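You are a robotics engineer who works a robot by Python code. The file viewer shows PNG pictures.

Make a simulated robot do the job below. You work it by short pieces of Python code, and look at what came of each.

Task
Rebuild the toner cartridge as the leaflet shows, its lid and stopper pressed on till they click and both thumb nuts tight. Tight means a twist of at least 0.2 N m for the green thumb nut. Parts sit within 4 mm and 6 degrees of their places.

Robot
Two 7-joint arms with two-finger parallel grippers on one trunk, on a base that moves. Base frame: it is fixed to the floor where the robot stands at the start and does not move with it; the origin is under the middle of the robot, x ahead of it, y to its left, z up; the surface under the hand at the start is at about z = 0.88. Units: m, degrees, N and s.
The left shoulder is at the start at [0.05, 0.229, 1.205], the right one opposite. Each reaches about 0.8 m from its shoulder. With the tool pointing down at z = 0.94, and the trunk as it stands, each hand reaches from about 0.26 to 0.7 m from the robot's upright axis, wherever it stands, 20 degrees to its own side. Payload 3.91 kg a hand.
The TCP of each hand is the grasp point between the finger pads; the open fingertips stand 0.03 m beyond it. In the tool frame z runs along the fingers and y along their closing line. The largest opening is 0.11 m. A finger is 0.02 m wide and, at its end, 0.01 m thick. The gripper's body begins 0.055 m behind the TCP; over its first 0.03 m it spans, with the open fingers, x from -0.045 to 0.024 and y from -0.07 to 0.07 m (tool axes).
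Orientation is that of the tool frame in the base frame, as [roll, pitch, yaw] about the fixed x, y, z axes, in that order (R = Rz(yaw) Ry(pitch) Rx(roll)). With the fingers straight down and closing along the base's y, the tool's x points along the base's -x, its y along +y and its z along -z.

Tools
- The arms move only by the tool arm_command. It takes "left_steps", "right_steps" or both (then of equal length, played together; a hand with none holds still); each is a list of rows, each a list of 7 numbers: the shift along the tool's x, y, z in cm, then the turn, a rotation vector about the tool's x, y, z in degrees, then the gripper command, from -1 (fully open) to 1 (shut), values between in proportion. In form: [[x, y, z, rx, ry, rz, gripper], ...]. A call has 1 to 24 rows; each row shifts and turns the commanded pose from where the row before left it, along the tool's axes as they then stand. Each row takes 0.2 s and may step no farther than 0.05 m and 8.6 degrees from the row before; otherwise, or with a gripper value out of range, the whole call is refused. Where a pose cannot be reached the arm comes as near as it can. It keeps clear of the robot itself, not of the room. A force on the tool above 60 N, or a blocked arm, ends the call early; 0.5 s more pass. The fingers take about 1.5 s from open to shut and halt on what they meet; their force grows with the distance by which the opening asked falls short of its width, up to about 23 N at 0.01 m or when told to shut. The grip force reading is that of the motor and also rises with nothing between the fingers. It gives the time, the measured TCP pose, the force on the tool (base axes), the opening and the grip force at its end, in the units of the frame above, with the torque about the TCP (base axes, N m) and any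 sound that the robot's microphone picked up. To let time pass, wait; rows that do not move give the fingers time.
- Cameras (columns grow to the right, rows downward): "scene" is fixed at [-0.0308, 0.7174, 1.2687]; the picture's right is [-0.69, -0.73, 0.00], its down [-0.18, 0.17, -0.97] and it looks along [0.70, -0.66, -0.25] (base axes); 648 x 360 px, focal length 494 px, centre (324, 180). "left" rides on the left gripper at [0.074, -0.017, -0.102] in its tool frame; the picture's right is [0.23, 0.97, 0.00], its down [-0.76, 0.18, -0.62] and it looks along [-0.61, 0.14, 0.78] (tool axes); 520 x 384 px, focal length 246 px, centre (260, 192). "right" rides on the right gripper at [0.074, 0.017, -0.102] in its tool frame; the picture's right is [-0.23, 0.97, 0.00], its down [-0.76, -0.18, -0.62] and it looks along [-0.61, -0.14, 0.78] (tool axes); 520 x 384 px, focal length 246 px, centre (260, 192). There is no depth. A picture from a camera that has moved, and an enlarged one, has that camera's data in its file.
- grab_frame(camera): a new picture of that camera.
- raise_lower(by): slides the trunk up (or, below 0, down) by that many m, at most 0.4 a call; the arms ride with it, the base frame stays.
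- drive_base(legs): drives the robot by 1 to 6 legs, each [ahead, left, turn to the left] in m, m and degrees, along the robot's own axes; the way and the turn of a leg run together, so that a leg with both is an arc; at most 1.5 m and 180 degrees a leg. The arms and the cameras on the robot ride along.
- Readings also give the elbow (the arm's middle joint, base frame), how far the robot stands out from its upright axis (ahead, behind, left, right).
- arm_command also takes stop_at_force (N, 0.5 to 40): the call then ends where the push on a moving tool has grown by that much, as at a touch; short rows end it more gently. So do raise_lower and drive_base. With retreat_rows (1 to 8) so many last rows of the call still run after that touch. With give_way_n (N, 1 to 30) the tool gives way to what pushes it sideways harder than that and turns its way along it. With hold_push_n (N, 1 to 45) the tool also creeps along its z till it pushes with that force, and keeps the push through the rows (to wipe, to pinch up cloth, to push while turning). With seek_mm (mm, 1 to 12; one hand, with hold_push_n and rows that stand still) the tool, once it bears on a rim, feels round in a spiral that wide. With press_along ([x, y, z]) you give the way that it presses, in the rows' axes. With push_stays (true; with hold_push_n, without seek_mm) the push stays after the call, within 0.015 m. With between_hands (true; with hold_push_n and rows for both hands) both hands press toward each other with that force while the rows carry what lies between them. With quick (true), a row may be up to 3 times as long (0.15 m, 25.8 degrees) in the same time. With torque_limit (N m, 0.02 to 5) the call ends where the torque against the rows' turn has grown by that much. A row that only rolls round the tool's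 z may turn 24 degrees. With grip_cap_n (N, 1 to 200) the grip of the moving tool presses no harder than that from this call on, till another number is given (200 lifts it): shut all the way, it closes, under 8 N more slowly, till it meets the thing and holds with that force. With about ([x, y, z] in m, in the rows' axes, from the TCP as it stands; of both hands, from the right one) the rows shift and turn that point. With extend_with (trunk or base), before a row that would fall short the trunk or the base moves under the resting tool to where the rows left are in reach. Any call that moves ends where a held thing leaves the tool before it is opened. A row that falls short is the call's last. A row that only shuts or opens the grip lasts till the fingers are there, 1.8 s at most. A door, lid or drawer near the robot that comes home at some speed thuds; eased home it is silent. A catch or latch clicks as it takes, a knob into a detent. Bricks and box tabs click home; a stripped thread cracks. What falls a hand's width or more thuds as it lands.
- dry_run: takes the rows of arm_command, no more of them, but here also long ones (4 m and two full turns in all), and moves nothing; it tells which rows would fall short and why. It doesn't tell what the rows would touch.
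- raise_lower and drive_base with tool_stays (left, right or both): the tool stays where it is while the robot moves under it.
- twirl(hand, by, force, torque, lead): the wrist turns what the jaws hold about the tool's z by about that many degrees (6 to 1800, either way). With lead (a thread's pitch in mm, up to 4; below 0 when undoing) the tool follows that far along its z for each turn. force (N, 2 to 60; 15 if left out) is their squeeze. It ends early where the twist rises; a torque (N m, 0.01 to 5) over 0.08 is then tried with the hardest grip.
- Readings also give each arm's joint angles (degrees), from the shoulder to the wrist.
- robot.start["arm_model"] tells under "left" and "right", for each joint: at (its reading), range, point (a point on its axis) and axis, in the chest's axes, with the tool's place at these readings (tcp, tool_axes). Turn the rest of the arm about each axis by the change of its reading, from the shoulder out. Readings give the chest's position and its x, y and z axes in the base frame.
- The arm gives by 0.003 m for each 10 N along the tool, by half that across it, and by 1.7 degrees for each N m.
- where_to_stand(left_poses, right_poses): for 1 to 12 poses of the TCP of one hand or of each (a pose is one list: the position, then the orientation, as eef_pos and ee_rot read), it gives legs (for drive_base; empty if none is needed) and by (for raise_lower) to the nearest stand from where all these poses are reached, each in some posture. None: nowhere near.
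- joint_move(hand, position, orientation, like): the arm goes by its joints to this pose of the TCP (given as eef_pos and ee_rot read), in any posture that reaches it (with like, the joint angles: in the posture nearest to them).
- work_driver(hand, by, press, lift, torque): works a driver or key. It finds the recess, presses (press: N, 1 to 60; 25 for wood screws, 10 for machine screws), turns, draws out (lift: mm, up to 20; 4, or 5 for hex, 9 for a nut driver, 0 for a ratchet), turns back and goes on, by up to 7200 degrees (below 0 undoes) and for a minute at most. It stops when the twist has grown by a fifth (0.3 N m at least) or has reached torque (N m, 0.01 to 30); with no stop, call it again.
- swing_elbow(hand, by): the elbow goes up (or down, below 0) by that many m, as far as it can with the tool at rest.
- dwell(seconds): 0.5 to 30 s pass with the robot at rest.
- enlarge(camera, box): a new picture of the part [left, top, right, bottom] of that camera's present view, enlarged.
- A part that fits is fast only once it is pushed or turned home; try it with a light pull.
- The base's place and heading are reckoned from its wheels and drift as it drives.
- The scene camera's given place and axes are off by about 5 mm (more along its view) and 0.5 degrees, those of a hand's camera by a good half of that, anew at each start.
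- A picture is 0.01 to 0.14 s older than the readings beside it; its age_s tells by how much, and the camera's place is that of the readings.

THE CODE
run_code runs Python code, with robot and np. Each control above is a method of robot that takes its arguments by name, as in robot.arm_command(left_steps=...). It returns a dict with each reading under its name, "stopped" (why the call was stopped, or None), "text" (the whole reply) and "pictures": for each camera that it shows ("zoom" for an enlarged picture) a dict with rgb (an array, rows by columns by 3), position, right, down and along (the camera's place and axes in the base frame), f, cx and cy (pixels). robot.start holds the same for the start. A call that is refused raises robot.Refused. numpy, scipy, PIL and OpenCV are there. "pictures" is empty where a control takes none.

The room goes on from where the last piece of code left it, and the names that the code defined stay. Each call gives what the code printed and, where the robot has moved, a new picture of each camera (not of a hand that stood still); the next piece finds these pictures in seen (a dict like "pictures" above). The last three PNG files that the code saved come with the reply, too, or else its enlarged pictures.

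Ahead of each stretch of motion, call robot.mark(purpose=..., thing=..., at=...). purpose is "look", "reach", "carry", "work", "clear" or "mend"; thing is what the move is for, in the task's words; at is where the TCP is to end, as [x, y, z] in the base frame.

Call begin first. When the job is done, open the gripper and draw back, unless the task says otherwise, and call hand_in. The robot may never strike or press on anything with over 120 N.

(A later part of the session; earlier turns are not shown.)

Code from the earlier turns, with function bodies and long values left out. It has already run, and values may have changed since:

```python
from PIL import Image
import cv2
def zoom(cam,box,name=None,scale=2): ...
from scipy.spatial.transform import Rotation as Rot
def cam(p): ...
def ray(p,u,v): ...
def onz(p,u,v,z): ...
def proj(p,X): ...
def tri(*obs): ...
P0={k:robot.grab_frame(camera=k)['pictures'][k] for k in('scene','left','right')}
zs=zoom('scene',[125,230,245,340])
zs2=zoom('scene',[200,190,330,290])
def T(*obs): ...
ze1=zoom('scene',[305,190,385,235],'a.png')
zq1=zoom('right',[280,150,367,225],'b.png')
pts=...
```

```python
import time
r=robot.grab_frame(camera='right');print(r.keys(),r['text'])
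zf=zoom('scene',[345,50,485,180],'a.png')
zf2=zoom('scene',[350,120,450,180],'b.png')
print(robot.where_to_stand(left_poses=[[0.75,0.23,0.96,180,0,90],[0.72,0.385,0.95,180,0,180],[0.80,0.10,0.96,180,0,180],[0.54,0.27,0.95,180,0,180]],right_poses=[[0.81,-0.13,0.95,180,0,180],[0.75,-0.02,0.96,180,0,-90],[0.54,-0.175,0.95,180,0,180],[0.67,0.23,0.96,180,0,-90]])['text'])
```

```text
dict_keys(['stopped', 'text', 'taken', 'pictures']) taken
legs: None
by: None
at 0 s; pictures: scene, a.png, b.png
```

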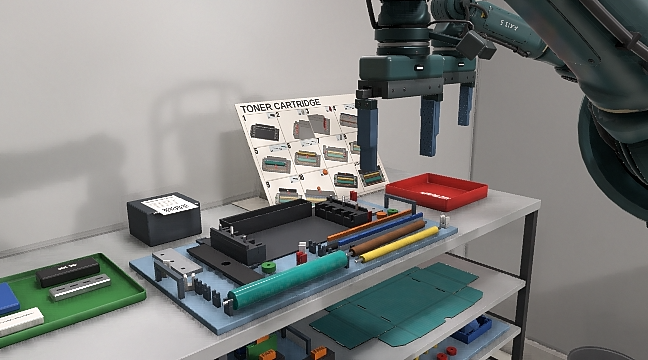

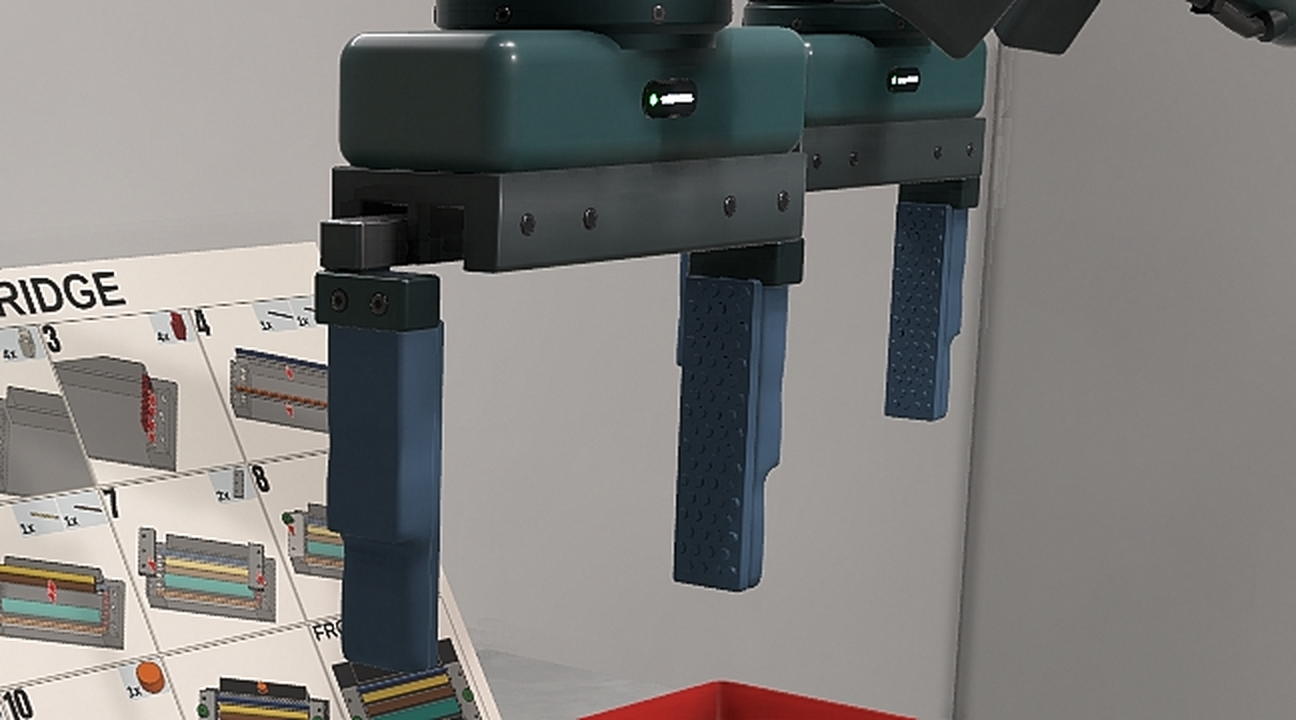

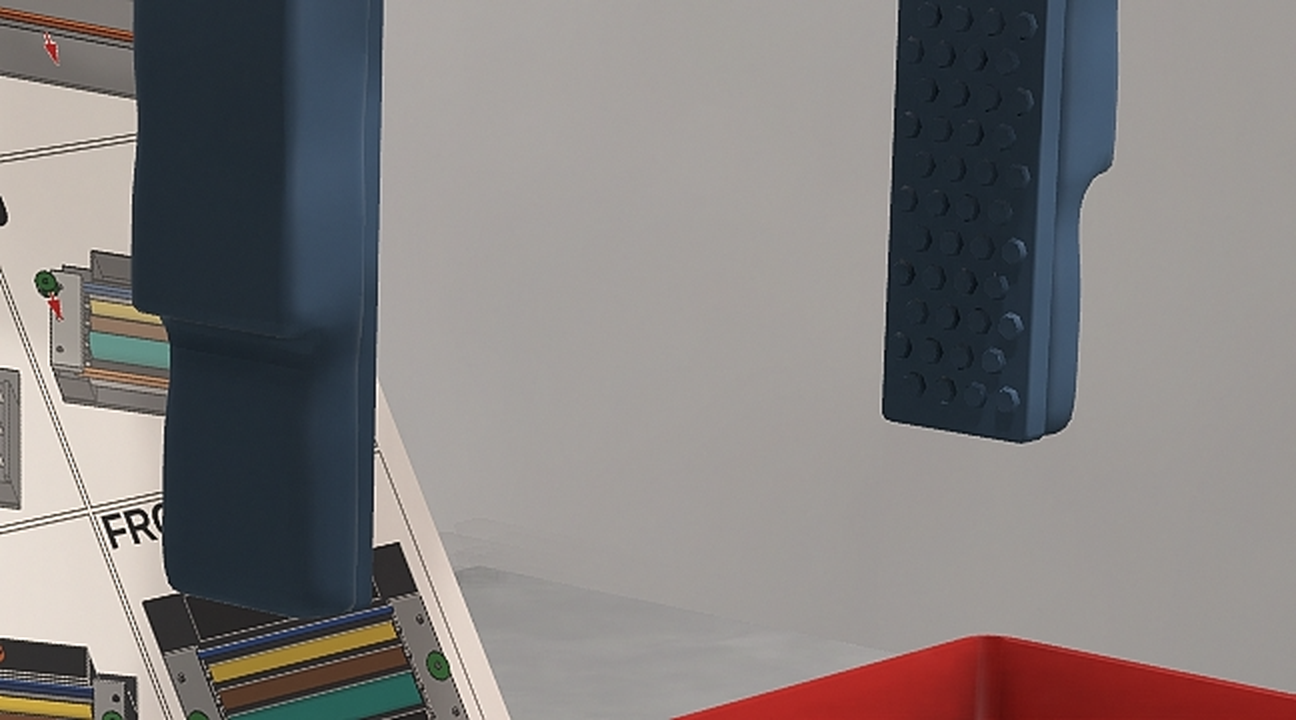

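```python
from scipy.optimize import least_squares
AM=robot.start['arm_model']
def fk(h,q,full=False):
    m=AM[h];R=np.eye(3);t=np.zeros(3);pts=[]
    for i in range(7):
        a=np.array(m['axis'][i]);a=a/np.linalg.norm(a);p=np.array(m['point'][i])
        pts.append(R@p+t)
        Ri=Rot.from_rotvec(a*np.radians(q[i]-m['at'][i])).as_matrix()
        t=t+R@(p-Ri@p);R=R@Ri
    P=R@np.array(m['tcp'])+t;A=R@np.array(m['tool_axes']).T
    return (P,A,pts) if full else (P,A)
def Ry(yaw,pitch=0,roll=180): return Rot.from_euler('xyz',[roll,pitch,yaw],degrees=True).as_matrix()
def ik(h,P,A,q0,w=0.0002):
    m=AM[h];lo,hi=np.array(m['range']).T
    def f(q):
        p,a=fk(h,q);return np.r_[(p-P)*10,Rot.from_matrix(a@A.T).as_rotvec(),w*(q-q0)]
    s=least_squares(f,np.clip(q0,lo+3.1,hi-3.1),bounds=(lo+3,hi-3))
    p,a=fk(h,s.x)
    return s.x,np.linalg.norm(p-P),np.degrees(np.linalg.norm(Rot.from_matrix(a@A.T).as_rotvec()))
for base in ([0.12,0.10,1.205],[0.15,0.10,1.205],[0.15,0.10,1.283]):
  print(base)
  for h,P in (('left',[0.75,0.23,0.96]),('left',[0.72,0.385,0.95]),('left',[0.80,0.10,0.97]),('left',[0.54,0.27,0.94]),('left',[0.67,-0.02,0.96]),('left',[0.82,0.3,0.95]),
            ('right',[0.83,-0.13,0.95]),('right',[0.75,-0.02,0.96]),('right',[0.54,-0.175,0.95]),('right',[0.67,0.23,0.96]),('right',[0.585,0.19,0.95]),('right',[0.72,0.10,0.96])):
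    out=[]
    for yaw in (90,135,180,225,270):
        q=np.array(AM[h]['at'])
        for k in (0.33,0.66,1):
            q,e,er=ik(h,(np.array(P)-base)*k+(1-k)*np.array(AM[h]['tcp']),Ry(180+(yaw-180)*k),q)
        out.append('%d:%s'%(yaw,'ok(%d)'%q[6] if e<0.001 and er<0.5 else '%.0fmm/%.0f'%(e*1000,er)))
    print(h,P,out)
```

```text
[0.12, 0.1, 1.205]
left [0.75, 0.23, 0.96] ['90:79mm/35', '135:79mm/35', '180:79mm/35', '225:79mm/35', '270:79mm/35']
left [0.72, 0.385, 0.95] ['90:26mm/18', '135:26mm/18', '180:26mm/18', '225:26mm/18', '270:26mm/18']
left [0.8, 0.1, 0.97] ['90:169mm/48', '135:169mm/48', '180:169mm/48', '225:169mm/48', '270:169mm/48']
left [0.54, 0.27, 0.94] ['90:6mm/5', '135:6mm/5', '180:6mm/5', '225:6mm/5', '270:6mm/5']
left [0.67, -0.02, 0.96] ['90:193mm/49', '135:193mm/49', '180:193mm/49', '225:193mm/49', '270:193mm/49']
left [0.82, 0.3, 0.95] ['90:100mm/38', '135:100mm/38', '180:100mm/38', '225:100mm/38', '270:100mm/38']
right [0.83, -0.13, 0.95] ['90:12mm/12', '135:12mm/12', '180:12mm/13', '225:17mm/32', '270:17mm/48']
right [0.75, -0.02, 0.96] ['90:ok(-61)', '135:ok(-106)', '180:ok(-151)', '225:8mm/16', '270:14mm/38']
right [0.54, -0.175, 0.95] ['90:ok(-40)', '135:ok(-85)', '180:ok(-130)', '225:1mm/3', '270:14mm/28']
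right [0.67, 0.23, 0.96] ['90:4mm/5', '135:4mm/5', '180:4mm/5', '225:5mm/6', '270:14mm/31']
right [0.585, 0.19, 0.95] ['90:ok(-18)', '135:ok(-63)', '180:ok(-107)', '225:ok(-152)', '270:8mm/19']
right [0.72, 0.1, 0.96] ['90:ok(-51)', '135:ok(-96)', '180:ok(-141)', '225:6mm/9', '270:13mm/34']
[0.15, 0.1, 1.205]
left [0.75, 0.23, 0.96] ['90:64mm/32', '135:64mm/32', '180:64mm/32', '225:64mm/32', '270:64mm/32']
left [0.72, 0.385, 0.95] ['90:16mm/12', '135:16mm/12', '180:16mm/12', '225:16mm/12', '270:16mm/12']
left [0.8, 0.1, 0.97] ['90:153mm/46', '135:153mm/46', '180:153mm/46', '225:153mm/46', '270:153mm/46']
left [0.54, 0.27, 0.94] ['90:3mm/2', '135:3mm/2', '180:3mm/2', '225:3mm/2', '270:3mm/2']
left [0.67, -0.02, 0.96] ['90:182mm/48', '135:182mm/48', '180:182mm/48', '225:182mm/48', '270:182mm/48']
left [0.82, 0.3, 0.95] ['90:81mm/35', '135:81mm/35', '180:81mm/35', '225:81mm/35', '270:81mm/35']
right [0.83, -0.13, 0.95] ['90:5mm/5', '135:5mm/5', '180:5mm/6', '225:14mm/28', '270:16mm/45']
right [0.75, -0.02, 0.96] ['90:ok(-51)', '135:ok(-96)', '180:ok(-141)', '225:6mm/12', '270:13mm/34']
right [0.54, -0.175, 0.95] ['90:ok(-37)', '135:ok(-82)', '180:ok(-127)', '225:0mm/1', '270:14mm/26']
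right [0.67, 0.23, 0.96] ['90:ok(-34)', '135:ok(-79)', '180:ok(-124)', '225:ok(-168)', '270:12mm/27']
right [0.585, 0.19, 0.95] ['90:ok(-12)', '135:ok(-56)', '180:ok(-101)', '225:ok(-146)', '270:6mm/15']
right [0.72, 0.1, 0.96] ['90:ok(-41)', '135:ok(-86)', '180:ok(-131)', '225:2mm/4', '270:12mm/31']
[0.15, 0.1, 1.283]
left [0.75, 0.23, 0.96] ['90:108mm/33', '135:108mm/33', '180:108mm/33', '225:108mm/33', '270:108mm/33']
left [0.72, 0.385, 0.95] ['90:50mm/21', '135:50mm/21', '180:50mm/21', '225:50mm/21', '270:50mm/21']
left [0.8, 0.1, 0.97] ['90:195mm/44', '135:195mm/44', '180:195mm/44', '225:195mm/44', '270:195mm/44']
left [0.54, 0.27, 0.94] ['90:32mm/14', '135:32mm/14', '180:32mm/14', '225:32mm/14', '270:32mm/14']
left [0.67, -0.02, 0.96] ['90:224mm/45', '135:224mm/45', '180:224mm/45', '225:224mm/45', '270:224mm/45']
left [0.82, 0.3, 0.95] ['90:127mm/35', '135:127mm/35', '180:127mm/35', '225:127mm/35', '270:127mm/35']
right [0.83, -0.13, 0.95] ['90:8mm/8', '135:8mm/8', '180:9mm/9', '225:14mm/27', '270:15mm/42']
right [0.75, -0.02, 0.96] ['90:ok(-55)', '135:ok(-99)', '180:ok(-144)', '225:6mm/12', '270:12mm/32']
right [0.54, -0.175, 0.95] ['90:ok(-37)', '135:ok(-82)', '180:ok(-127)', '225:ok(-168)', '270:10mm/21']
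right [0.67, 0.23, 0.96] ['90:2mm/2', '135:2mm/2', '180:2mm/2', '225:2mm/3', '270:11mm/26']
right [0.585, 0.19, 0.95] ['90:ok(-15)', '135:ok(-59)', '180:ok(-104)', '225:ok(-148)', '270:5mm/14']
right [0.72, 0.1, 0.96] ['90:ok(-44)', '135:ok(-89)', '180:ok(-134)', '225:3mm/6', '270:11mm/28']
at 0 s; pictures: none, as the robot has not moved
```

```python
rng=np.random.default_rng(0)
def margin(h,q):
    lo,hi=np.array(AM[h]['range']).T; return np.minimum(q-lo,hi-q)
def multi(h,P,A,n=30):
    lo,hi=np.array(AM[h]['range']).T;S=[]
    for i in range(n):
        q,e,er=ik(h,P,A,rng.uniform(lo,hi)*0.8,w=1e-6)
        if e<0.001 and er<0.3:S.append(q)
    return S
base=np.array([0.16,0.10,1.205])
for h,P in (('left',[0.72,0.23,0.96]),('right',[0.72,-0.02,0.96])):
    for q in sorted(multi(h,np.array(P)-base,Ry(180)),key=lambda q:(q[5]>0,q[1])):
        print(h,q.round(0),margin(h,q).min().round(0),fk(h,q,True)[2][3].round(2))
```

```text
left [  57.   11.  -39.   70.   41. -112.   33.] 3.0 [ 0.32  0.28 -0.15]
left [  57.   11.  -39.   70.   41. -112.   33.] 3.0 [ 0.32  0.28 -0.15]
left [  59.   14.  -44.   70.   47. -110.   36.] 5.0 [ 0.32  0.29 -0.14]
left [  60.   14.  -44.   70.   47. -109.   36.] 6.0 [ 0.32  0.29 -0.14]
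left [  64.   17.  -53.   70.   55. -105.   40.] 10.0 [ 0.33  0.3  -0.12]
left [  68.   20.  -62.   70.   64. -101.   43.] 14.0 [ 0.33  0.32 -0.1 ]
left [  63.   17.  -53.   70. -125.  105. -140.] 10.0 [ 0.32  0.3  -0.12]
left [  93.   22. -106.   70.  -82.   77. -134.] 38.0 [0.34 0.33 0.01]
left [  78.   23.  -79.   70. -103.   92. -134.] 23.0 [ 0.34  0.33 -0.06]
left [  90.   23. -100.   70.  -87.   80. -133.] 35.0 [ 0.34  0.33 -0.  ]
left [  86.   23.  -94.   70.  -91.   83. -133.] 32.0 [ 0.34  0.33 -0.02]
right [  57.   10.  -39.   69.   40. -112.   34.] 3.0 [ 0.32 -0.27 -0.15]
right [  57.   10.  -39.   69.   40. -112.   34.] 3.0 [ 0.32 -0.27 -0.15]
right [  62.   14.  -50.   69.   51. -107.   39.] 8.0 [ 0.32 -0.29 -0.13]
right [  65.   16.  -55.   69.   57. -104.   41.] 11.0 [ 0.33 -0.3  -0.12]
right [  68.   18.  -62.   69.   63. -101.   43.] 14.0 [ 0.33 -0.31 -0.1 ]
right [  69.   19.  -63.   69.   64. -100.   44.] 15.0 [ 0.33 -0.31 -0.1 ]
right [  94.   21. -108.   69.  100.  -76.   47.] 39.0 [ 0.35 -0.32  0.01]
right [ 76.  21. -76.  69.  74. -93.  46.] 22.0 [ 0.34 -0.32 -0.07]
right [  92.   21. -104.   69.   96.  -78.   47.] 37.0 [ 0.35 -0.32  0.  ]
right [  90.   21. -101.   69.   94.  -80.   47.] 35.0 [ 0.35 -0.32 -0.  ]
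right [  90.   22. -101.   69.   94.  -80.   48.] 35.0 [ 0.35 -0.32 -0.  ]
right [ 79.  22. -82.  69.  79. -90.  47.] 25.0 [ 0.34 -0.33 -0.05]
right [ 79.  22. -82.  69.  80. -90.  47.] 25.0 [ 0.34 -0.33 -0.05]
right [ 88.  22. -97.  69.  91. -82.  48.] 33.0 [ 0.34 -0.33 -0.01]
right [ 82.  22. -87.  69.  83. -87.  47.] 28.0 [ 0.34 -0.33 -0.04]
right [ 103.   16. -125.   69.  -65.   66. -136.] 22.0 [ 0.35 -0.3   0.06]
right [ 101.   18. -121.   69.  -69.   69. -135.] 26.0 [ 0.35 -0.31  0.05]
right [  71.   20.  -68.   69. -112.   98. -135.] 17.0 [ 0.33 -0.32 -0.09]
right [  90.   21. -102.   69.  -86.   80. -133.] 35.0 [ 0.35 -0.32 -0.  ]
at 0 s; pictures: none, as the robot has not moved
```

```python
f=lambda p,u,v,z: onz(p,u/2,v/2,z).round(4)
print('R4 bottom',f(ze1,838,183,0.897),f(ze1,727,158,0.897))
print('hopper top', [f(zs2,*uv,0.932) for uv in ((320,211),(394,246),(986,86),(903,59))])
print('hopper bottom',f(zs2,984,187,0.901))
print('lid',[f(zs,*uv,0.906) for uv in ((658,126),(770,92),(915,219))])
print('plate L',[f(zs,*uv,0.905) for uv in ((432,152),(554,117),(765,247),(499,161),(566,204),(636,251))])
print('W3',f(zs,648,405,0.897),f(zs,712,400,0.897),'W4',f(zs,526,312,0.897))
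S=P0['scene']
print('table edge',onz(S,541,200,0.885),onz(S,190,355,0.885))
print('table edge R cam',onz(P0['right'],0,130,0.885),onz(P0['right'],400,42,0.885))
print('floor seen',[onz(P0['left'],u,0,0).round(2) for u in (0,100,200,260,350,519)])
print('leaflet',onz(S,385,188,0.885),onz(S,268,203,0.885))
zoom('left',[0,0,520,384],'a.png')
```

```text
R4 bottom [ 0.7994 -0.1809  0.897 ] [ 0.8213 -0.1779  0.897 ]
hopper top [array([0.8303, 0.2057, 0.932 ]), array([0.7899, 0.2068, 0.932 ]), array([ 0.7901, -0.0172,  0.932 ]), array([ 0.8317, -0.0177,  0.932 ])]
hopper bottom [ 0.7833 -0.01    0.901 ]
lid [array([0.7883, 0.3054, 0.906 ]), array([0.7894, 0.2682, 0.906 ]), array([0.6807, 0.2868, 0.906 ])]
plate L [array([0.8172, 0.3608, 0.905 ]), array([0.8178, 0.3232, 0.905 ]), array([0.6946, 0.3245, 0.905 ]), array([0.798 , 0.3498, 0.905 ]), array([0.7571, 0.35  , 0.905 ]), array([0.7159, 0.3508, 0.905 ])]
W3 [0.6484 0.3839 0.897 ] [0.64   0.3711 0.897 ] W4 [0.7175 0.3818 0.897 ]
table edge [ 0.49606628 -0.57956158  0.885     ] [0.50446895 0.45437756 0.885     ]
table edge R cam [ 0.47851281 -0.50829995  0.885     ] [0.49676133 0.10265069 0.885     ]
floor seen [array([ 0.53, -0.8 ,  0.  ]), array([ 0.43, -0.41,  0.  ]), array([ 0.34, -0.02,  0.  ]), array([0.29, 0.22, 0.  ]), array([0.2 , 0.57, 0.  ]), array([0.05, 1.24, 0.  ])]
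leaflet [ 0.86187958 -0.36838216  0.885     ] [ 0.97694832 -0.02921127  0.885     ]
at 0 s; pictures: a.png
```

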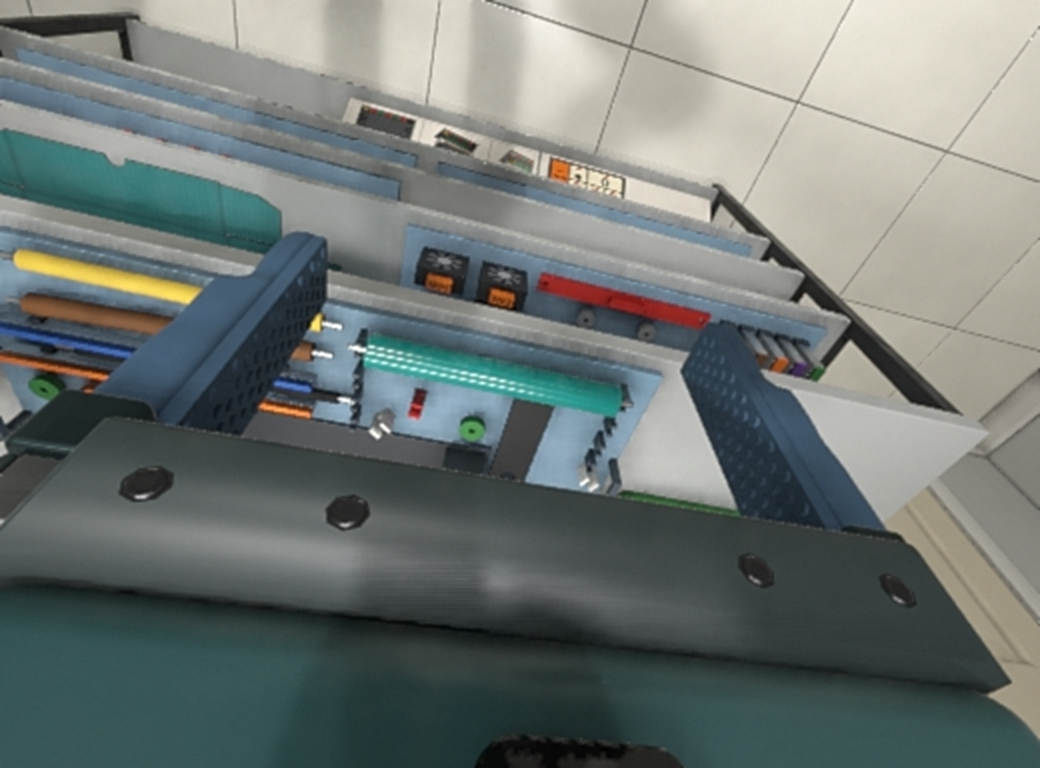

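```python
robot.mark(purpose="reach",thing="toner cartridge parts (white bearings first)",at=[0.51,0.355,1.159])
r=robot.drive_base(legs=[[0.165,0.13,0]])
print(r['text']); LAST=r
```

```text
t: 2.1
left_eef_pos: [0.5103, 0.3582, 1.1579]
left_ee_rot: [-180.0, 0.0, -179.8]
left_ft_force: [-0.1, -0.3, -0.5]
left_ft_torque: [-0.01, 0.0, 0.03]
left_grip_width: 0.1099
left_gripper_force: 0.1
left_joint angles: [-27.5, 129.9, 45.9, 121.7, 125.4, -81.0, 53.7]
left_elbow: [0.3211, 0.5876, 1.3859]
right_eef_pos: [0.6445, 0.0508, 1.1543]
right_ee_rot: [180.0, 0.0, -179.8]
right_ft_force: [0.2, -0.9, -0.2]
right_ft_torque: [0.01, 0.0, 0.01]
right_grip_width: 0.1099
right_gripper_force: 0.1
right_joint angles: [97.7, 22.4, -75.2, 84.7, -84.3, 108.2, -115.9]
right_elbow: [0.5043, -0.1994, 1.248]
trunk travel left (down, up): [-0.425, 0.078]
robot x, y, heading: [0.1597, 0.1291, 0.4]
stands out: [0.529, 0.295, 0.53, 0.397]
chest position: [0.1627, 0.1301, 1.2048]
chest axes: [[1.0, 0.0027, -0.0004], [-0.0027, 1.0, -0.0002], [0.0004, 0.0002, 1.0]]
at 2 s; pictures: scene, right, left
```

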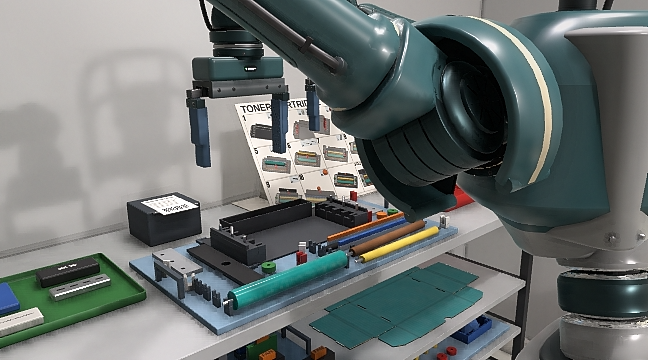

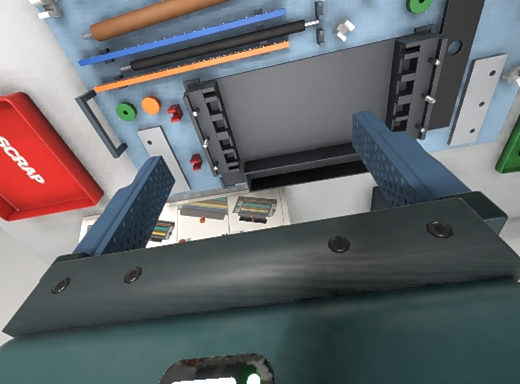

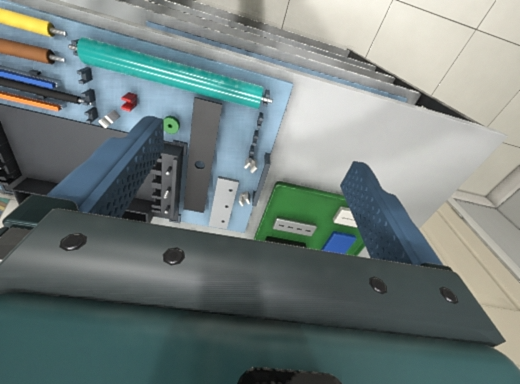

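```python
import os,pickle
SZ={'scene':(648,360),'left':(520,384),'right':(520,384)}
def mosaic(c,box=None,k=6):
    W,H=SZ[c]
    if box is None: box=[0,0,W,H if c=='scene' else 256]
    box=[int(max(0,box[0])),int(max(0,box[1])),int(min(W,box[2])),int(min(H,box[3]))]
    base=robot.grab_frame(camera=c)['pictures'][c]
    tw,th=W/k,H/k
    out=np.zeros(((box[3]-box[1])*k,(box[2]-box[0])*k,3),np.float32);wt=np.zeros(out.shape[:2],np.float32)
    F=base['f']*k;CX=(base['cx']-box[0])*k;CY=(base['cy']-box[1])*k
    nx=max(1,int(np.ceil((box[2]-box[0]-2)/(tw-2))));ny=max(1,int(np.ceil((box[3]-box[1]-2)/(th-2))))
    xs=np.linspace(box[0],box[2]-tw,nx) if nx>1 else [min(max(0,(box[0]+box[2]-tw)/2),W-tw)]
    ys=np.linspace(box[1],box[3]-th,ny) if ny>1 else [min(max(0,(box[1]+box[3]-th)/2),H-th)]
    for x in xs:
        for y in ys:
            z=robot.enlarge(camera=c,box=[float(x),float(y),float(min(W,x+tw)),float(min(H,y+th))])['pictures']['zoom']
            s=F/z['f']
            M=np.array([[s,0,CX-s*z['cx']+0.5*s-0.5],[0,s,CY-s*z['cy']+0.5*s-0.5]])
            w=np.minimum.outer(np.minimum(np.arange(H)+1,H-np.arange(H)),np.minimum(np.arange(W)+1,W-np.arange(W))).clip(0,12).astype(np.float32)
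            ww=cv2.warpAffine(w,M,out.shape[1::-1])
            out+=cv2.warpAffine(z['rgb'].astype(np.float32),M,out.shape[1::-1],flags=cv2.INTER_CUBIC,borderMode=cv2.BORDER_REPLICATE)*ww[...,None];wt+=ww
    p=dict(base);p.update(rgb=(out/np.maximum(wt,1e-6)[...,None]).clip(0,255).astype(np.uint8),f=F,cx=CX,cy=CY,cam=c)
    return p
def gam(im,g): return (255*(im/255.0)**g).astype(np.uint8)
def ortho(p,z,xr,yr,res=0.0004,name=None,grid=0.02,g=0.8):
    nx=int(round((xr[1]-xr[0])/res));ny=int(round((yr[1]-yr[0])/res))
    X=xr[1]-(np.arange(nx)+.5)*res;Y=yr[1]-(np.arange(ny)+.5)*res
    G=np.stack([*np.meshgrid(X,Y,indexing='ij'),np.full((nx,ny),z)],-1)
    uv=(proj(p,G)-0.5).astype(np.float32)
    im=gam(cv2.remap(p['rgb'],uv[...,0],uv[...,1],cv2.INTER_CUBIC),g)
    raw=im.copy()
    if name:
        if grid:
            for x in np.arange(np.ceil(xr[0]/grid)*grid,xr[1],grid):
                r=int((xr[1]-x)/res);cv2.line(im,(0,r),(12,r),(255,0,255),1);cv2.putText(im,'%.3f'%x,(14,r+4),0,0.4,(255,0,255),1)
            for y in np.arange(np.ceil(yr[0]/grid)*grid,yr[1],grid):
                c=int((yr[1]-y)/res);cv2.line(im,(c,0),(c,12),(255,0,255),1);cv2.putText(im,'%.3f'%y,(c-18,24),0,0.4,(255,0,255),1)
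        Image.fromarray(im).save(name)
    return raw
t0=time.time()
MR1=mosaic('right');ML1=mosaic('left',[0,0,330,256]);print(time.time()-t0)
MS=mosaic('scene',[120,170,470,345])
MR1['rd']=LAST;ML1['rd']=LAST
ortho(MR1,0.897,(0.5,0.88),(-0.22,0.43),0.0005,'a.png')
ortho(ML1,0.897,(0.5,0.88),(0.0,0.45),0.0004,'b.png')
```

```text
134.96836709976196
at 2 s; pictures: a.png, b.png
```

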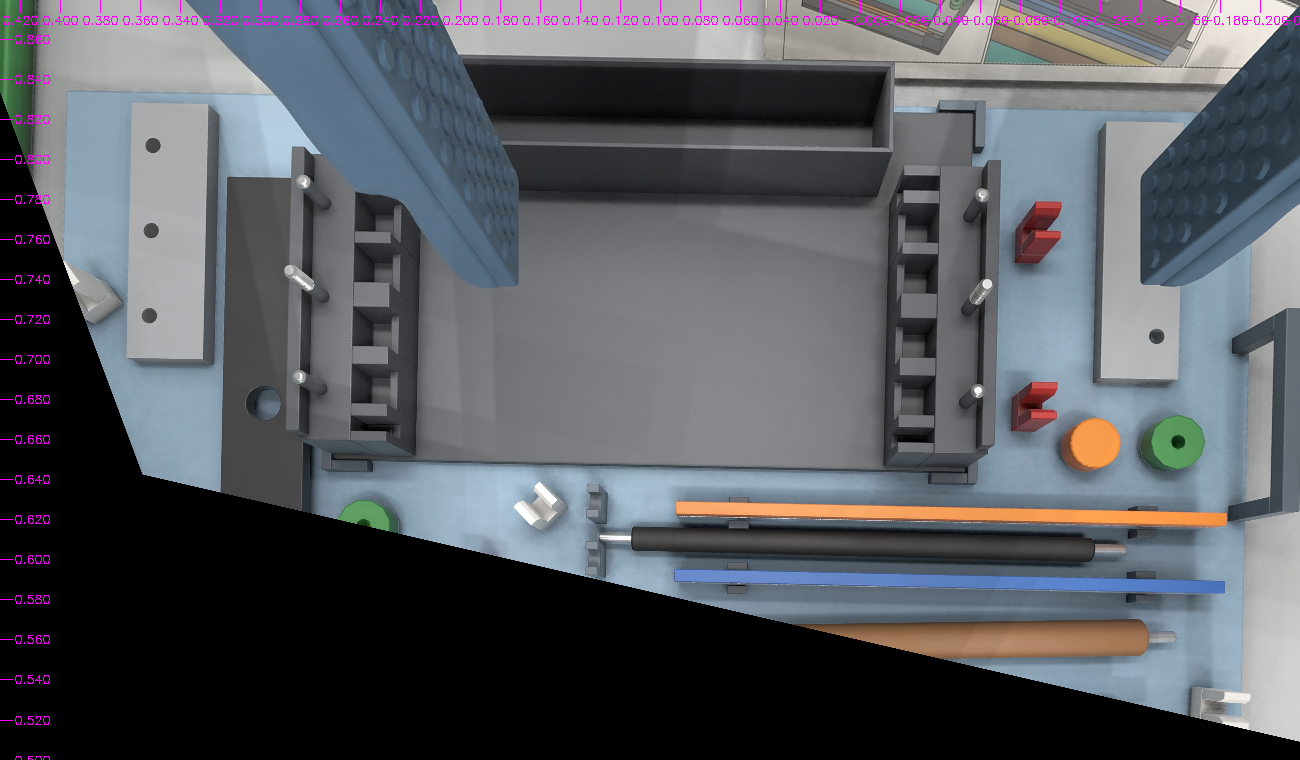

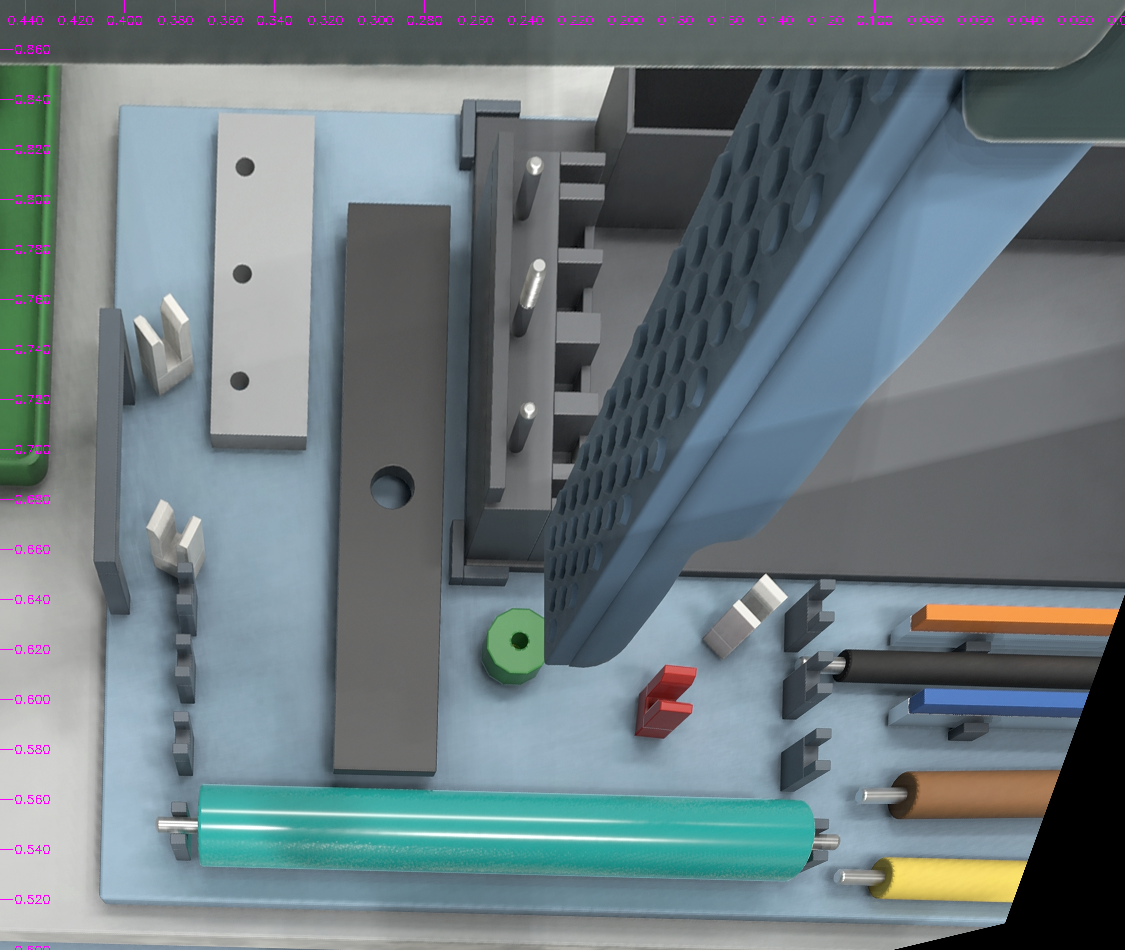

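```python
a=ortho(MR1,0.9315,(0.635,0.795),(0.2,0.27),0.00016,'a.png',grid=0.01,g=0.6)
b=ortho(MR1,0.9315,(0.635,0.795),(-0.065,0.005),0.00016,'b.png',grid=0.01,g=0.6)
Image.fromarray(np.hstack([np.array(Image.open('a.png')),np.array(Image.open('b.png'))])).save('c.png');os.remove('a.png');os.remove('b.png')
```

```text
at 2 s; pictures: c.png
```

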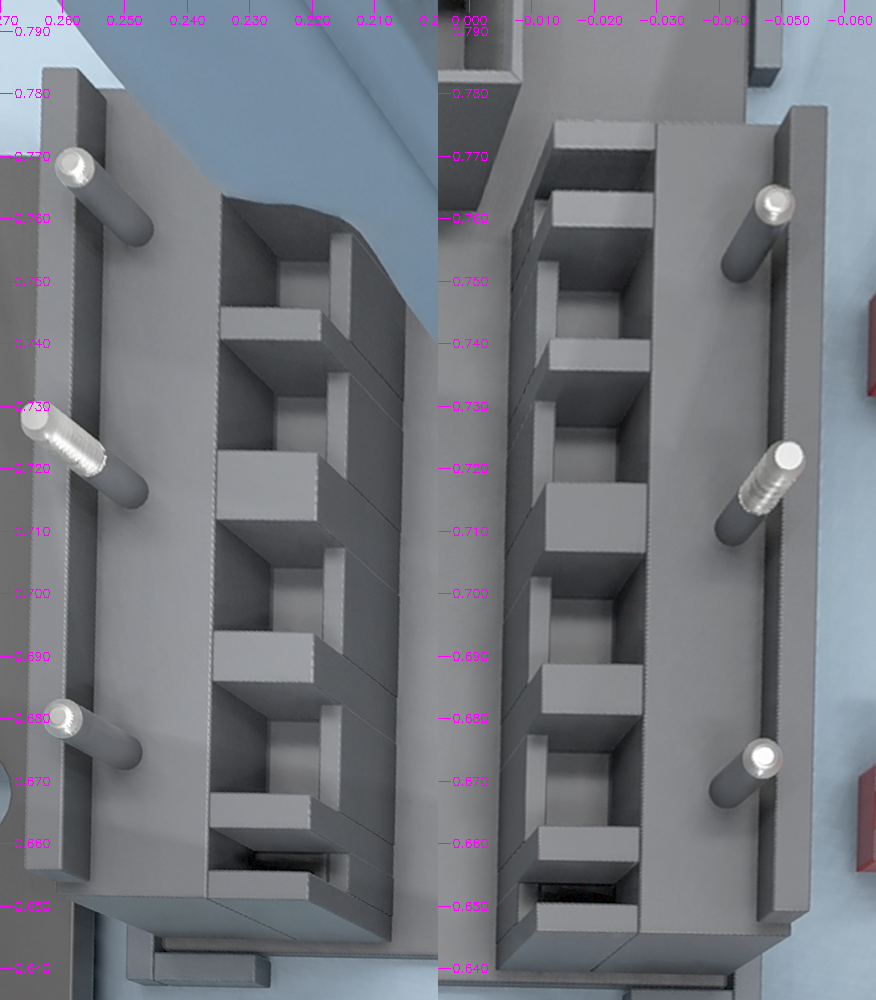

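```python
def crop(p,box,s=1,name=None,g=0.8,lines=None,pts=None,tick=None):
    x0,y0,x1,y1=[int(v) for v in box]
    M=np.array([[s,0,-x0*s+0.5*s-0.5],[0,s,-y0*s+0.5*s-0.5]])
    im=gam(cv2.warpAffine(p['rgb'],M,(int((x1-x0)*s),int((y1-y0)*s)),flags=cv2.INTER_CUBIC),g).copy()
    if lines is not None:
        for L in lines:
            col=L[2] if len(L)>2 else (0,255,0)
            a,b=[(((proj(p,X)-[x0,y0])*s-0.5)*16).astype(int) for X in L[:2]]
            cv2.line(im,tuple(map(int,a)),tuple(map(int,b)),col,1,cv2.LINE_AA,4)
    if pts is not None:
        for X in pts:
            a=((proj(p,X)-[x0,y0])*s).astype(int);cv2.drawMarker(im,tuple(map(int,a)),(255,0,255),cv2.MARKER_CROSS,10,1)
    if name: Image.fromarray(im).save(name)
    return im
# nominal camera in the tool frame
def orth(M):
    u,_,v=np.linalg.svd(M);return u@v
def HT(R,t):
    H=np.eye(4);H[:3,:3]=R;H[:3,3]=t;return H
def camH(p): c=cam(p);return HT(orth(c['R']),c['pos'])
def withH(p,H):
    q=dict(p);q.update(position=H[:3,3].copy(),right=H[:3,0].copy(),down=H[:3,1].copy(),along=H[:3,2].copy());return q
def toolH(r,h): return HT(Rot.from_euler('xyz',r[h+'_ee_rot'],degrees=True).as_matrix(),r[h+'_eef_pos'])
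np.set_printoptions(precision=4,suppress=True,linewidth=160)
for h,ps in(('left',[(P0['left'],robot.start),(ML1,LAST)]),('right',[(P0['right'],robot.start),(MR1,LAST)])):
    for p,r in ps: print(h);print(np.linalg.inv(toolH(r,h))@camH(p))
```

```text
left
[[ 0.227  -0.7618 -0.6068  0.0737]
 [ 0.9739  0.1756  0.1438 -0.0179]
 [-0.003  -0.6236  0.7818 -0.101 ]
 [ 0.      0.      0.      1.    ]]
left
[[ 0.2276 -0.762  -0.6063  0.0728]
 [ 0.9737  0.1779  0.142  -0.0161]
 [-0.0003 -0.6227  0.7825 -0.1024]
 [ 0.      0.      0.      1.    ]]
right
[[-0.2296 -0.761  -0.6068  0.0711]
 [ 0.9733 -0.1798 -0.1428  0.0189]
 [-0.0004 -0.6234  0.7819 -0.1014]
 [ 0.      0.      0.      1.    ]]
right
[[-0.2284 -0.761  -0.6072  0.0728]
 [ 0.9736 -0.1789 -0.1419  0.0161]
 [-0.0006 -0.6236  0.7818 -0.1028]
 [ 0.      0.      0.      1.    ]]
at 2 s; pictures: none, as the robot has not moved
```

```python
print(np.linalg.inv(camH(P0['left']))@camH(P0['right']));print(np.linalg.inv(camH(ML1))@camH(MR1))
print(np.linalg.inv(toolH(robot.start,'left'))@toolH(robot.start,'right'));print(np.linalg.inv(toolH(LAST,'left'))@toolH(LAST,'right'))
X0={'left':HT(orth(np.array([[0.227,-0.7618,-0.6066],[0.9738,0.1775,0.1425],[-0.001,-0.623,0.782]])),[0.0737,-0.017,-0.102]),
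    'right':HT(orth(np.array([[-0.2285,-0.761,-0.607],[0.9735,-0.179,-0.1422],[-0.0005,-0.6235,0.7818]])),[0.0735,0.017,-0.102])}
def finger_lines(w):
    L=[]
    for s in(-1,1):
        y=s*w/2
        L+=[([0.01,y,0.03],[-0.01,y,0.03]),([0.01,y,0.03],[0.01,y,-0.03]),([-0.01,y,0.03],[-0.01,y,-0.03]),([0.01,y,0.03],[0.01,y+s*0.01,0.03]),([0.01,y+s*0.01,0.03],[0.01,y+s*0.01,0.0])]
    return L
pt=withH(MR1,X0['right'])
crop(pt,[500,850,1150,1500],1.4,'a.png',lines=finger_lines(0.11),g=0.6)
crop(pt,[2000,600,2650,1250],1.4,'b.png',lines=finger_lines(0.11),g=0.6)
```

```text
[[ 0.8958 -0.346  -0.2792 -0.2972]
 [ 0.3461  0.9368 -0.0504  0.051 ]
 [ 0.279  -0.0515  0.9589  0.0453]
 [ 0.      0.      0.      1.    ]]
[[ 0.896  -0.3472 -0.2767 -0.2987]
 [ 0.3476  0.9363 -0.0494  0.0503]
 [ 0.2762 -0.0519  0.9597  0.044 ]
 [ 0.      0.      0.      1.    ]]
[[ 1.     -0.      0.     -0.1312]
 [-0.      1.      0.     -0.3107]
 [ 0.      0.      1.      0.0049]
 [ 0.      0.      0.      1.    ]]
[[ 1.      0.      0.     -0.1331]
 [-0.      1.      0.     -0.3079]
 [ 0.     -0.      1.      0.0036]
 [ 0.      0.      0.      1.    ]]
at 2 s; pictures: a.png, b.png
```

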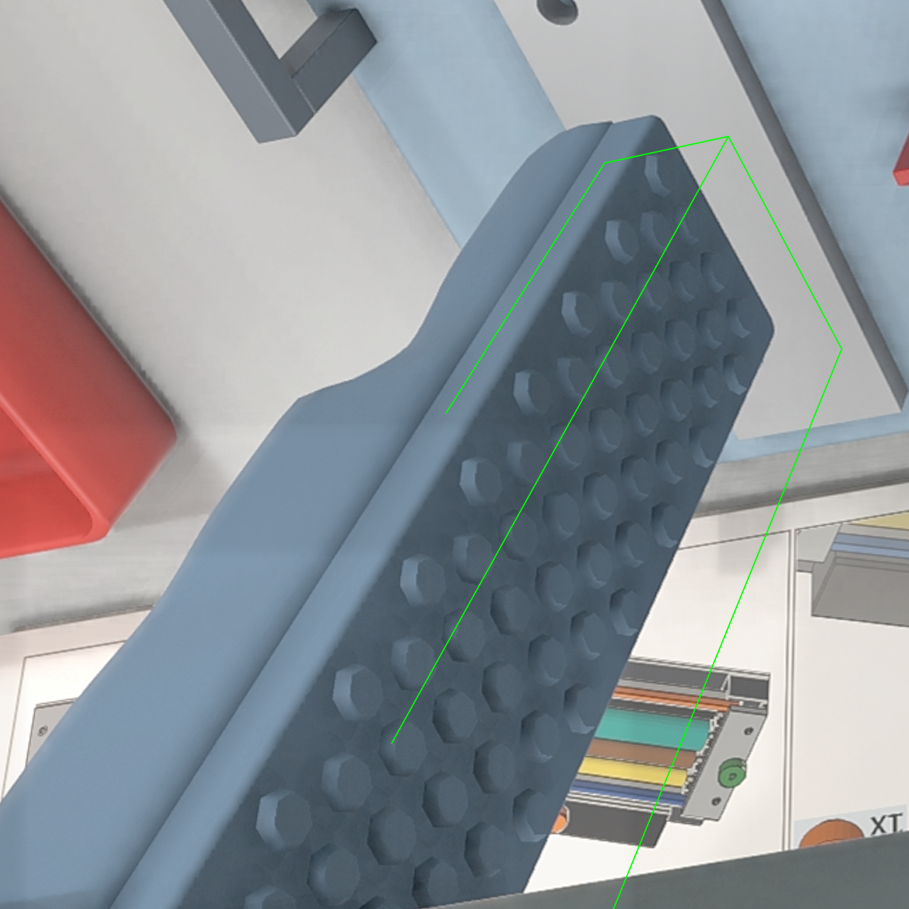

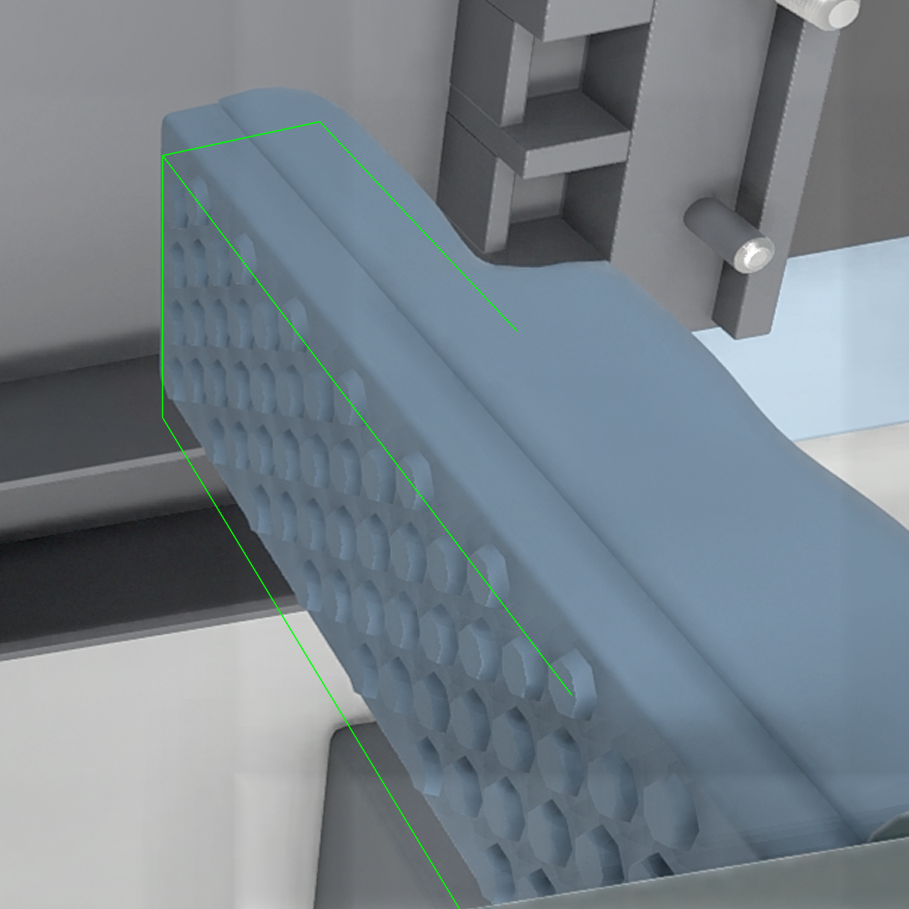

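```python
from scipy.ndimage import map_coordinates,gaussian_filter1d
def fimg(p):
    if '_f' not in p: p['_f']=np.sqrt(cv2.GaussianBlur(p['rgb'],(0,0),0.8).astype(np.float32)/255)*255
    return p['_f']
def edge_pts(p,A,B,w,step=10,t0=0.1,t1=0.9,sign=0,tang=4,nmax=14):
    F=fimg(p);A=np.array(A,float);B=np.array(B,float)
    a,b=proj(p,A),proj(p,B);L=np.linalg.norm(b-a)
    if not np.isfinite(L) or L<4:return []
    t=(b-a)/L;n=np.array([-t[1],t[0]]);out=[]
    ks=np.arange(-w-2,w+2.01,0.5);ts=np.arange(-tang,tang+1)
    for s in np.linspace(t0,t1,int(np.clip(L*(t1-t0)/step,2,nmax))):
        c=proj(p,A+(B-A)*s)
        G=c+ks[:,None,None]*n+ts[None,:,None]*t-0.5
        if G[...,0].min()<1 or G[...,1].min()<1 or G[...,0].max()>F.shape[1]-2 or G[...,1].max()>F.shape[0]-2:continue
        pr=cv2.remap(F,G[...,0].astype(np.float32),G[...,1].astype(np.float32),cv2.INTER_LINEAR).mean(1)
        d=np.gradient(pr,axis=0)*2
        g=np.linalg.norm(d,axis=1)/1.73 if sign==0 else (sign*d.mean(1))
        gw=g*(1-0.4*(ks/(w+2))**2)
        i=4+int(np.argmax(gw[4:-4]))
        if g[i]<1.0 or g[i]<g[i-1] or g[i]<g[i+1]:continue
        den=g[i-1]-2*g[i]+g[i+1];o=0.5*(g[i-1]-g[i+1])/den if den<0 else 0
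        out.append((s,c+n*(ks[i]+0.5*o),g[i]))
    return out
def dH(v): return HT(Rot.from_rotvec(np.radians(v[3:6])).as_matrix(),np.array(v[:3])/1000)
def linedist(p,A,B,uv):
    a,b=proj(p,np.array([A,B],float));t=(b-a)/np.linalg.norm(b-a);return (np.asarray(uv)-a)@np.array([-t[1],t[0]])
crop(withH(ML1,X0['left']),[350,640,1050,1340],1.3,'a.png',lines=finger_lines(0.11),g=0.6)
ML1b=mosaic('left',[330,150,440,256])
crop(withH(ML1b,X0['left']),[0,0,660,636],1.4,'b.png',lines=finger_lines(0.11),g=0.6)
```

```text
at 2 s; pictures: a.png, b.png
```

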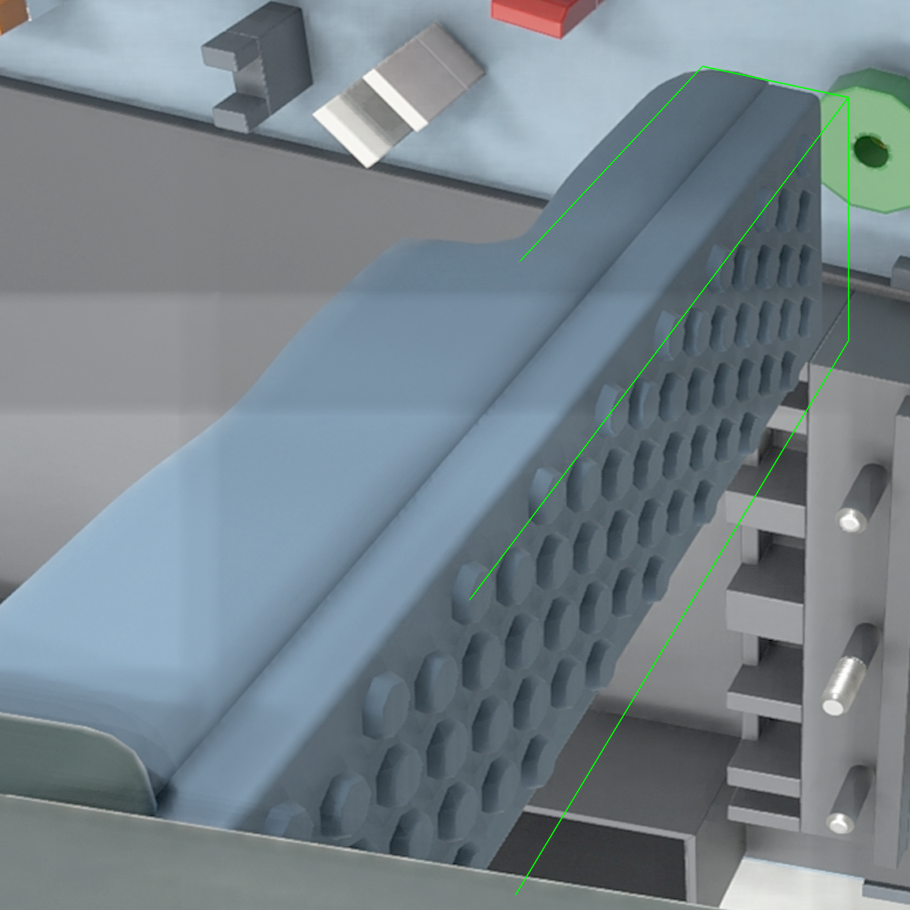

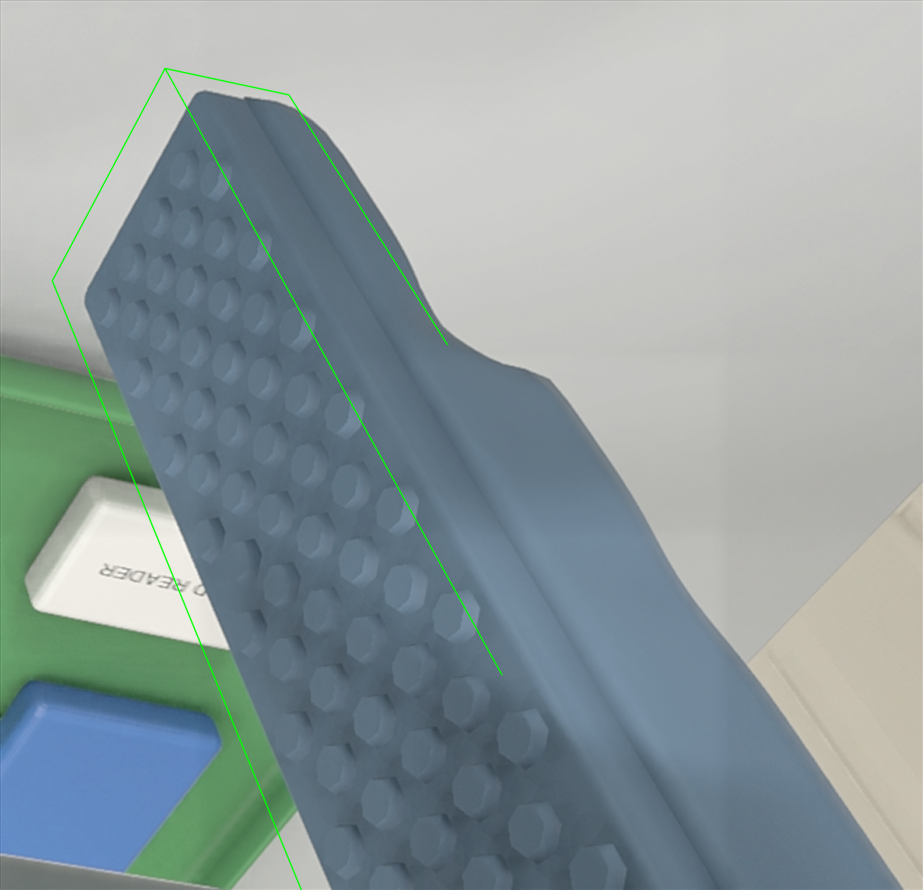

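```python
def cpx(org,s,*uvs): return [np.array(org)+np.array(uv)/s for uv in uvs]
FO=[] # (hand,picture,side,edge,pixels)
FO+=[('right',MR1,-1,'tip',cpx((500,850),1.4,(666,128),(770,319))),('right',MR1,-1,'far',cpx((500,850),1.4,(764,351),(678,549),(524,892))),
     ('right',MR1,-1,'near',cpx((500,850),1.4,(118,905),(420,465))),('right',MR1,-1,'top',cpx((500,850),1.4,(620,122),(645,116))),
     ('right',MR1,1,'tip',cpx((2000,600),1.4,(162,135),(160,365))),('right',MR1,1,'far',cpx((2000,600),1.4,(175,402),(300,598),(497,903))),
     ('right',MR1,1,'near',cpx((2000,600),1.4,(720,790),(450,460))),('right',MR1,1,'top',cpx((2000,600),1.4,(180,110),(210,103)))]
FO+=[('left',ML1,-1,'tip',cpx((350,640),1.3,(820,115),(821,320))),('left',ML1,-1,'far',cpx((350,640),1.3,(808,362),(582,713),(490,866))),
     ('left',ML1,-1,'near',cpx((350,640),1.3,(245,828),(560,430))),('left',ML1,-1,'top',cpx((350,640),1.3,(775,86),(805,93))),
     ('left',ML1b,1,'tip',cpx((0,0),1.4,(190,103),(90,290))),('left',ML1b,1,'far',cpx((0,0),1.4,(91,318),(165,492),(331,888))),
     ('left',ML1b,1,'near',cpx((0,0),1.4,(660,880),(400,435))),('left',ML1b,1,'top',cpx((0,0),1.4,(212,92),(240,98)))]
def fedge(s,e,hw,fw,zt=0.03):
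    y=s*hw
    return {'tip':([fw,y,zt],[-fw,y,zt]),'far':([-fw,y,zt],[-fw,y,-0.03]),'near':([fw,y,zt],[fw,y,-0.03]),'top':([fw,y,zt],[fw,y+s*0.004,zt])}[e]
def fres(v):
    X={'left':X0['left']@dH(v[:6]),'right':X0['right']@dH(v[6:12])};r=[]
    for h,p,s,e,uv in FO:
        r+=list(linedist(withH(p,X[h]),*fedge(s,e,0.055+v[12]/1000,0.01+v[13]/1000),uv)/(4 if e=='near' else 1.2))
    return np.r_[r,v[0:3]/2.5,v[3:6]/0.3,v[6:9]/2.5,v[9:12]/0.3,v[12]/3,v[13]/0.5]
s=least_squares(fres,np.zeros(14));print(s.x.round(2));print(s.fun.round(1));print(np.sqrt(np.diag(np.linalg.inv(s.jac.T@s.jac))).round(2))
XC={'left':X0['left']@dH(s.x[:6]),'right':X0['right']@dH(s.x[6:12])};print(XC)
```

```text
[-0.51 -0.31  0.35  0.21  0.1  -0.26  2.1   3.5   1.03  0.59  0.21 -0.02  2.33  0.09]
[-0.3 -0.4  1.8 -1.  -3.   6.2  2.4 -0.5 -0.1  0.   1.2 -0.5  0.  -0.4  0.2 -0.2  0.6  0.3 -0.4 -0.3  0.   2.2 -0.3 -1.6 -1.2 -0.  -0.3  1.1 -0.4 -0.6 -0.7
  0.3 -0.7 -0.1  0.5  0.5 -0.2 -0.1  0.1  0.7  0.3 -0.9  0.8  1.4  0.4  2.   0.7 -0.1  0.8  0.2]
[0.29 0.38 1.67 0.12 0.1  0.04 0.29 0.41 1.66 0.12 0.1  0.04 0.64 0.12]
{'left': array([[ 0.2319, -0.763 , -0.6034,  0.0736],
       [ 0.9727,  0.1822,  0.1435, -0.0175],
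       [ 0.0005, -0.6203,  0.7844, -0.1015],
       [ 0.    ,  0.    ,  0.    ,  1.    ]]), 'right': array([[-0.2261, -0.7674, -0.6   ,  0.0697],
       [ 0.9741, -0.1801, -0.1367,  0.0183],
       [-0.0031, -0.6154,  0.7882, -0.1034],
       [ 0.    ,  0.    ,  0.    ,  1.    ]])}
at 2 s; pictures: none, as the robot has not moved
```

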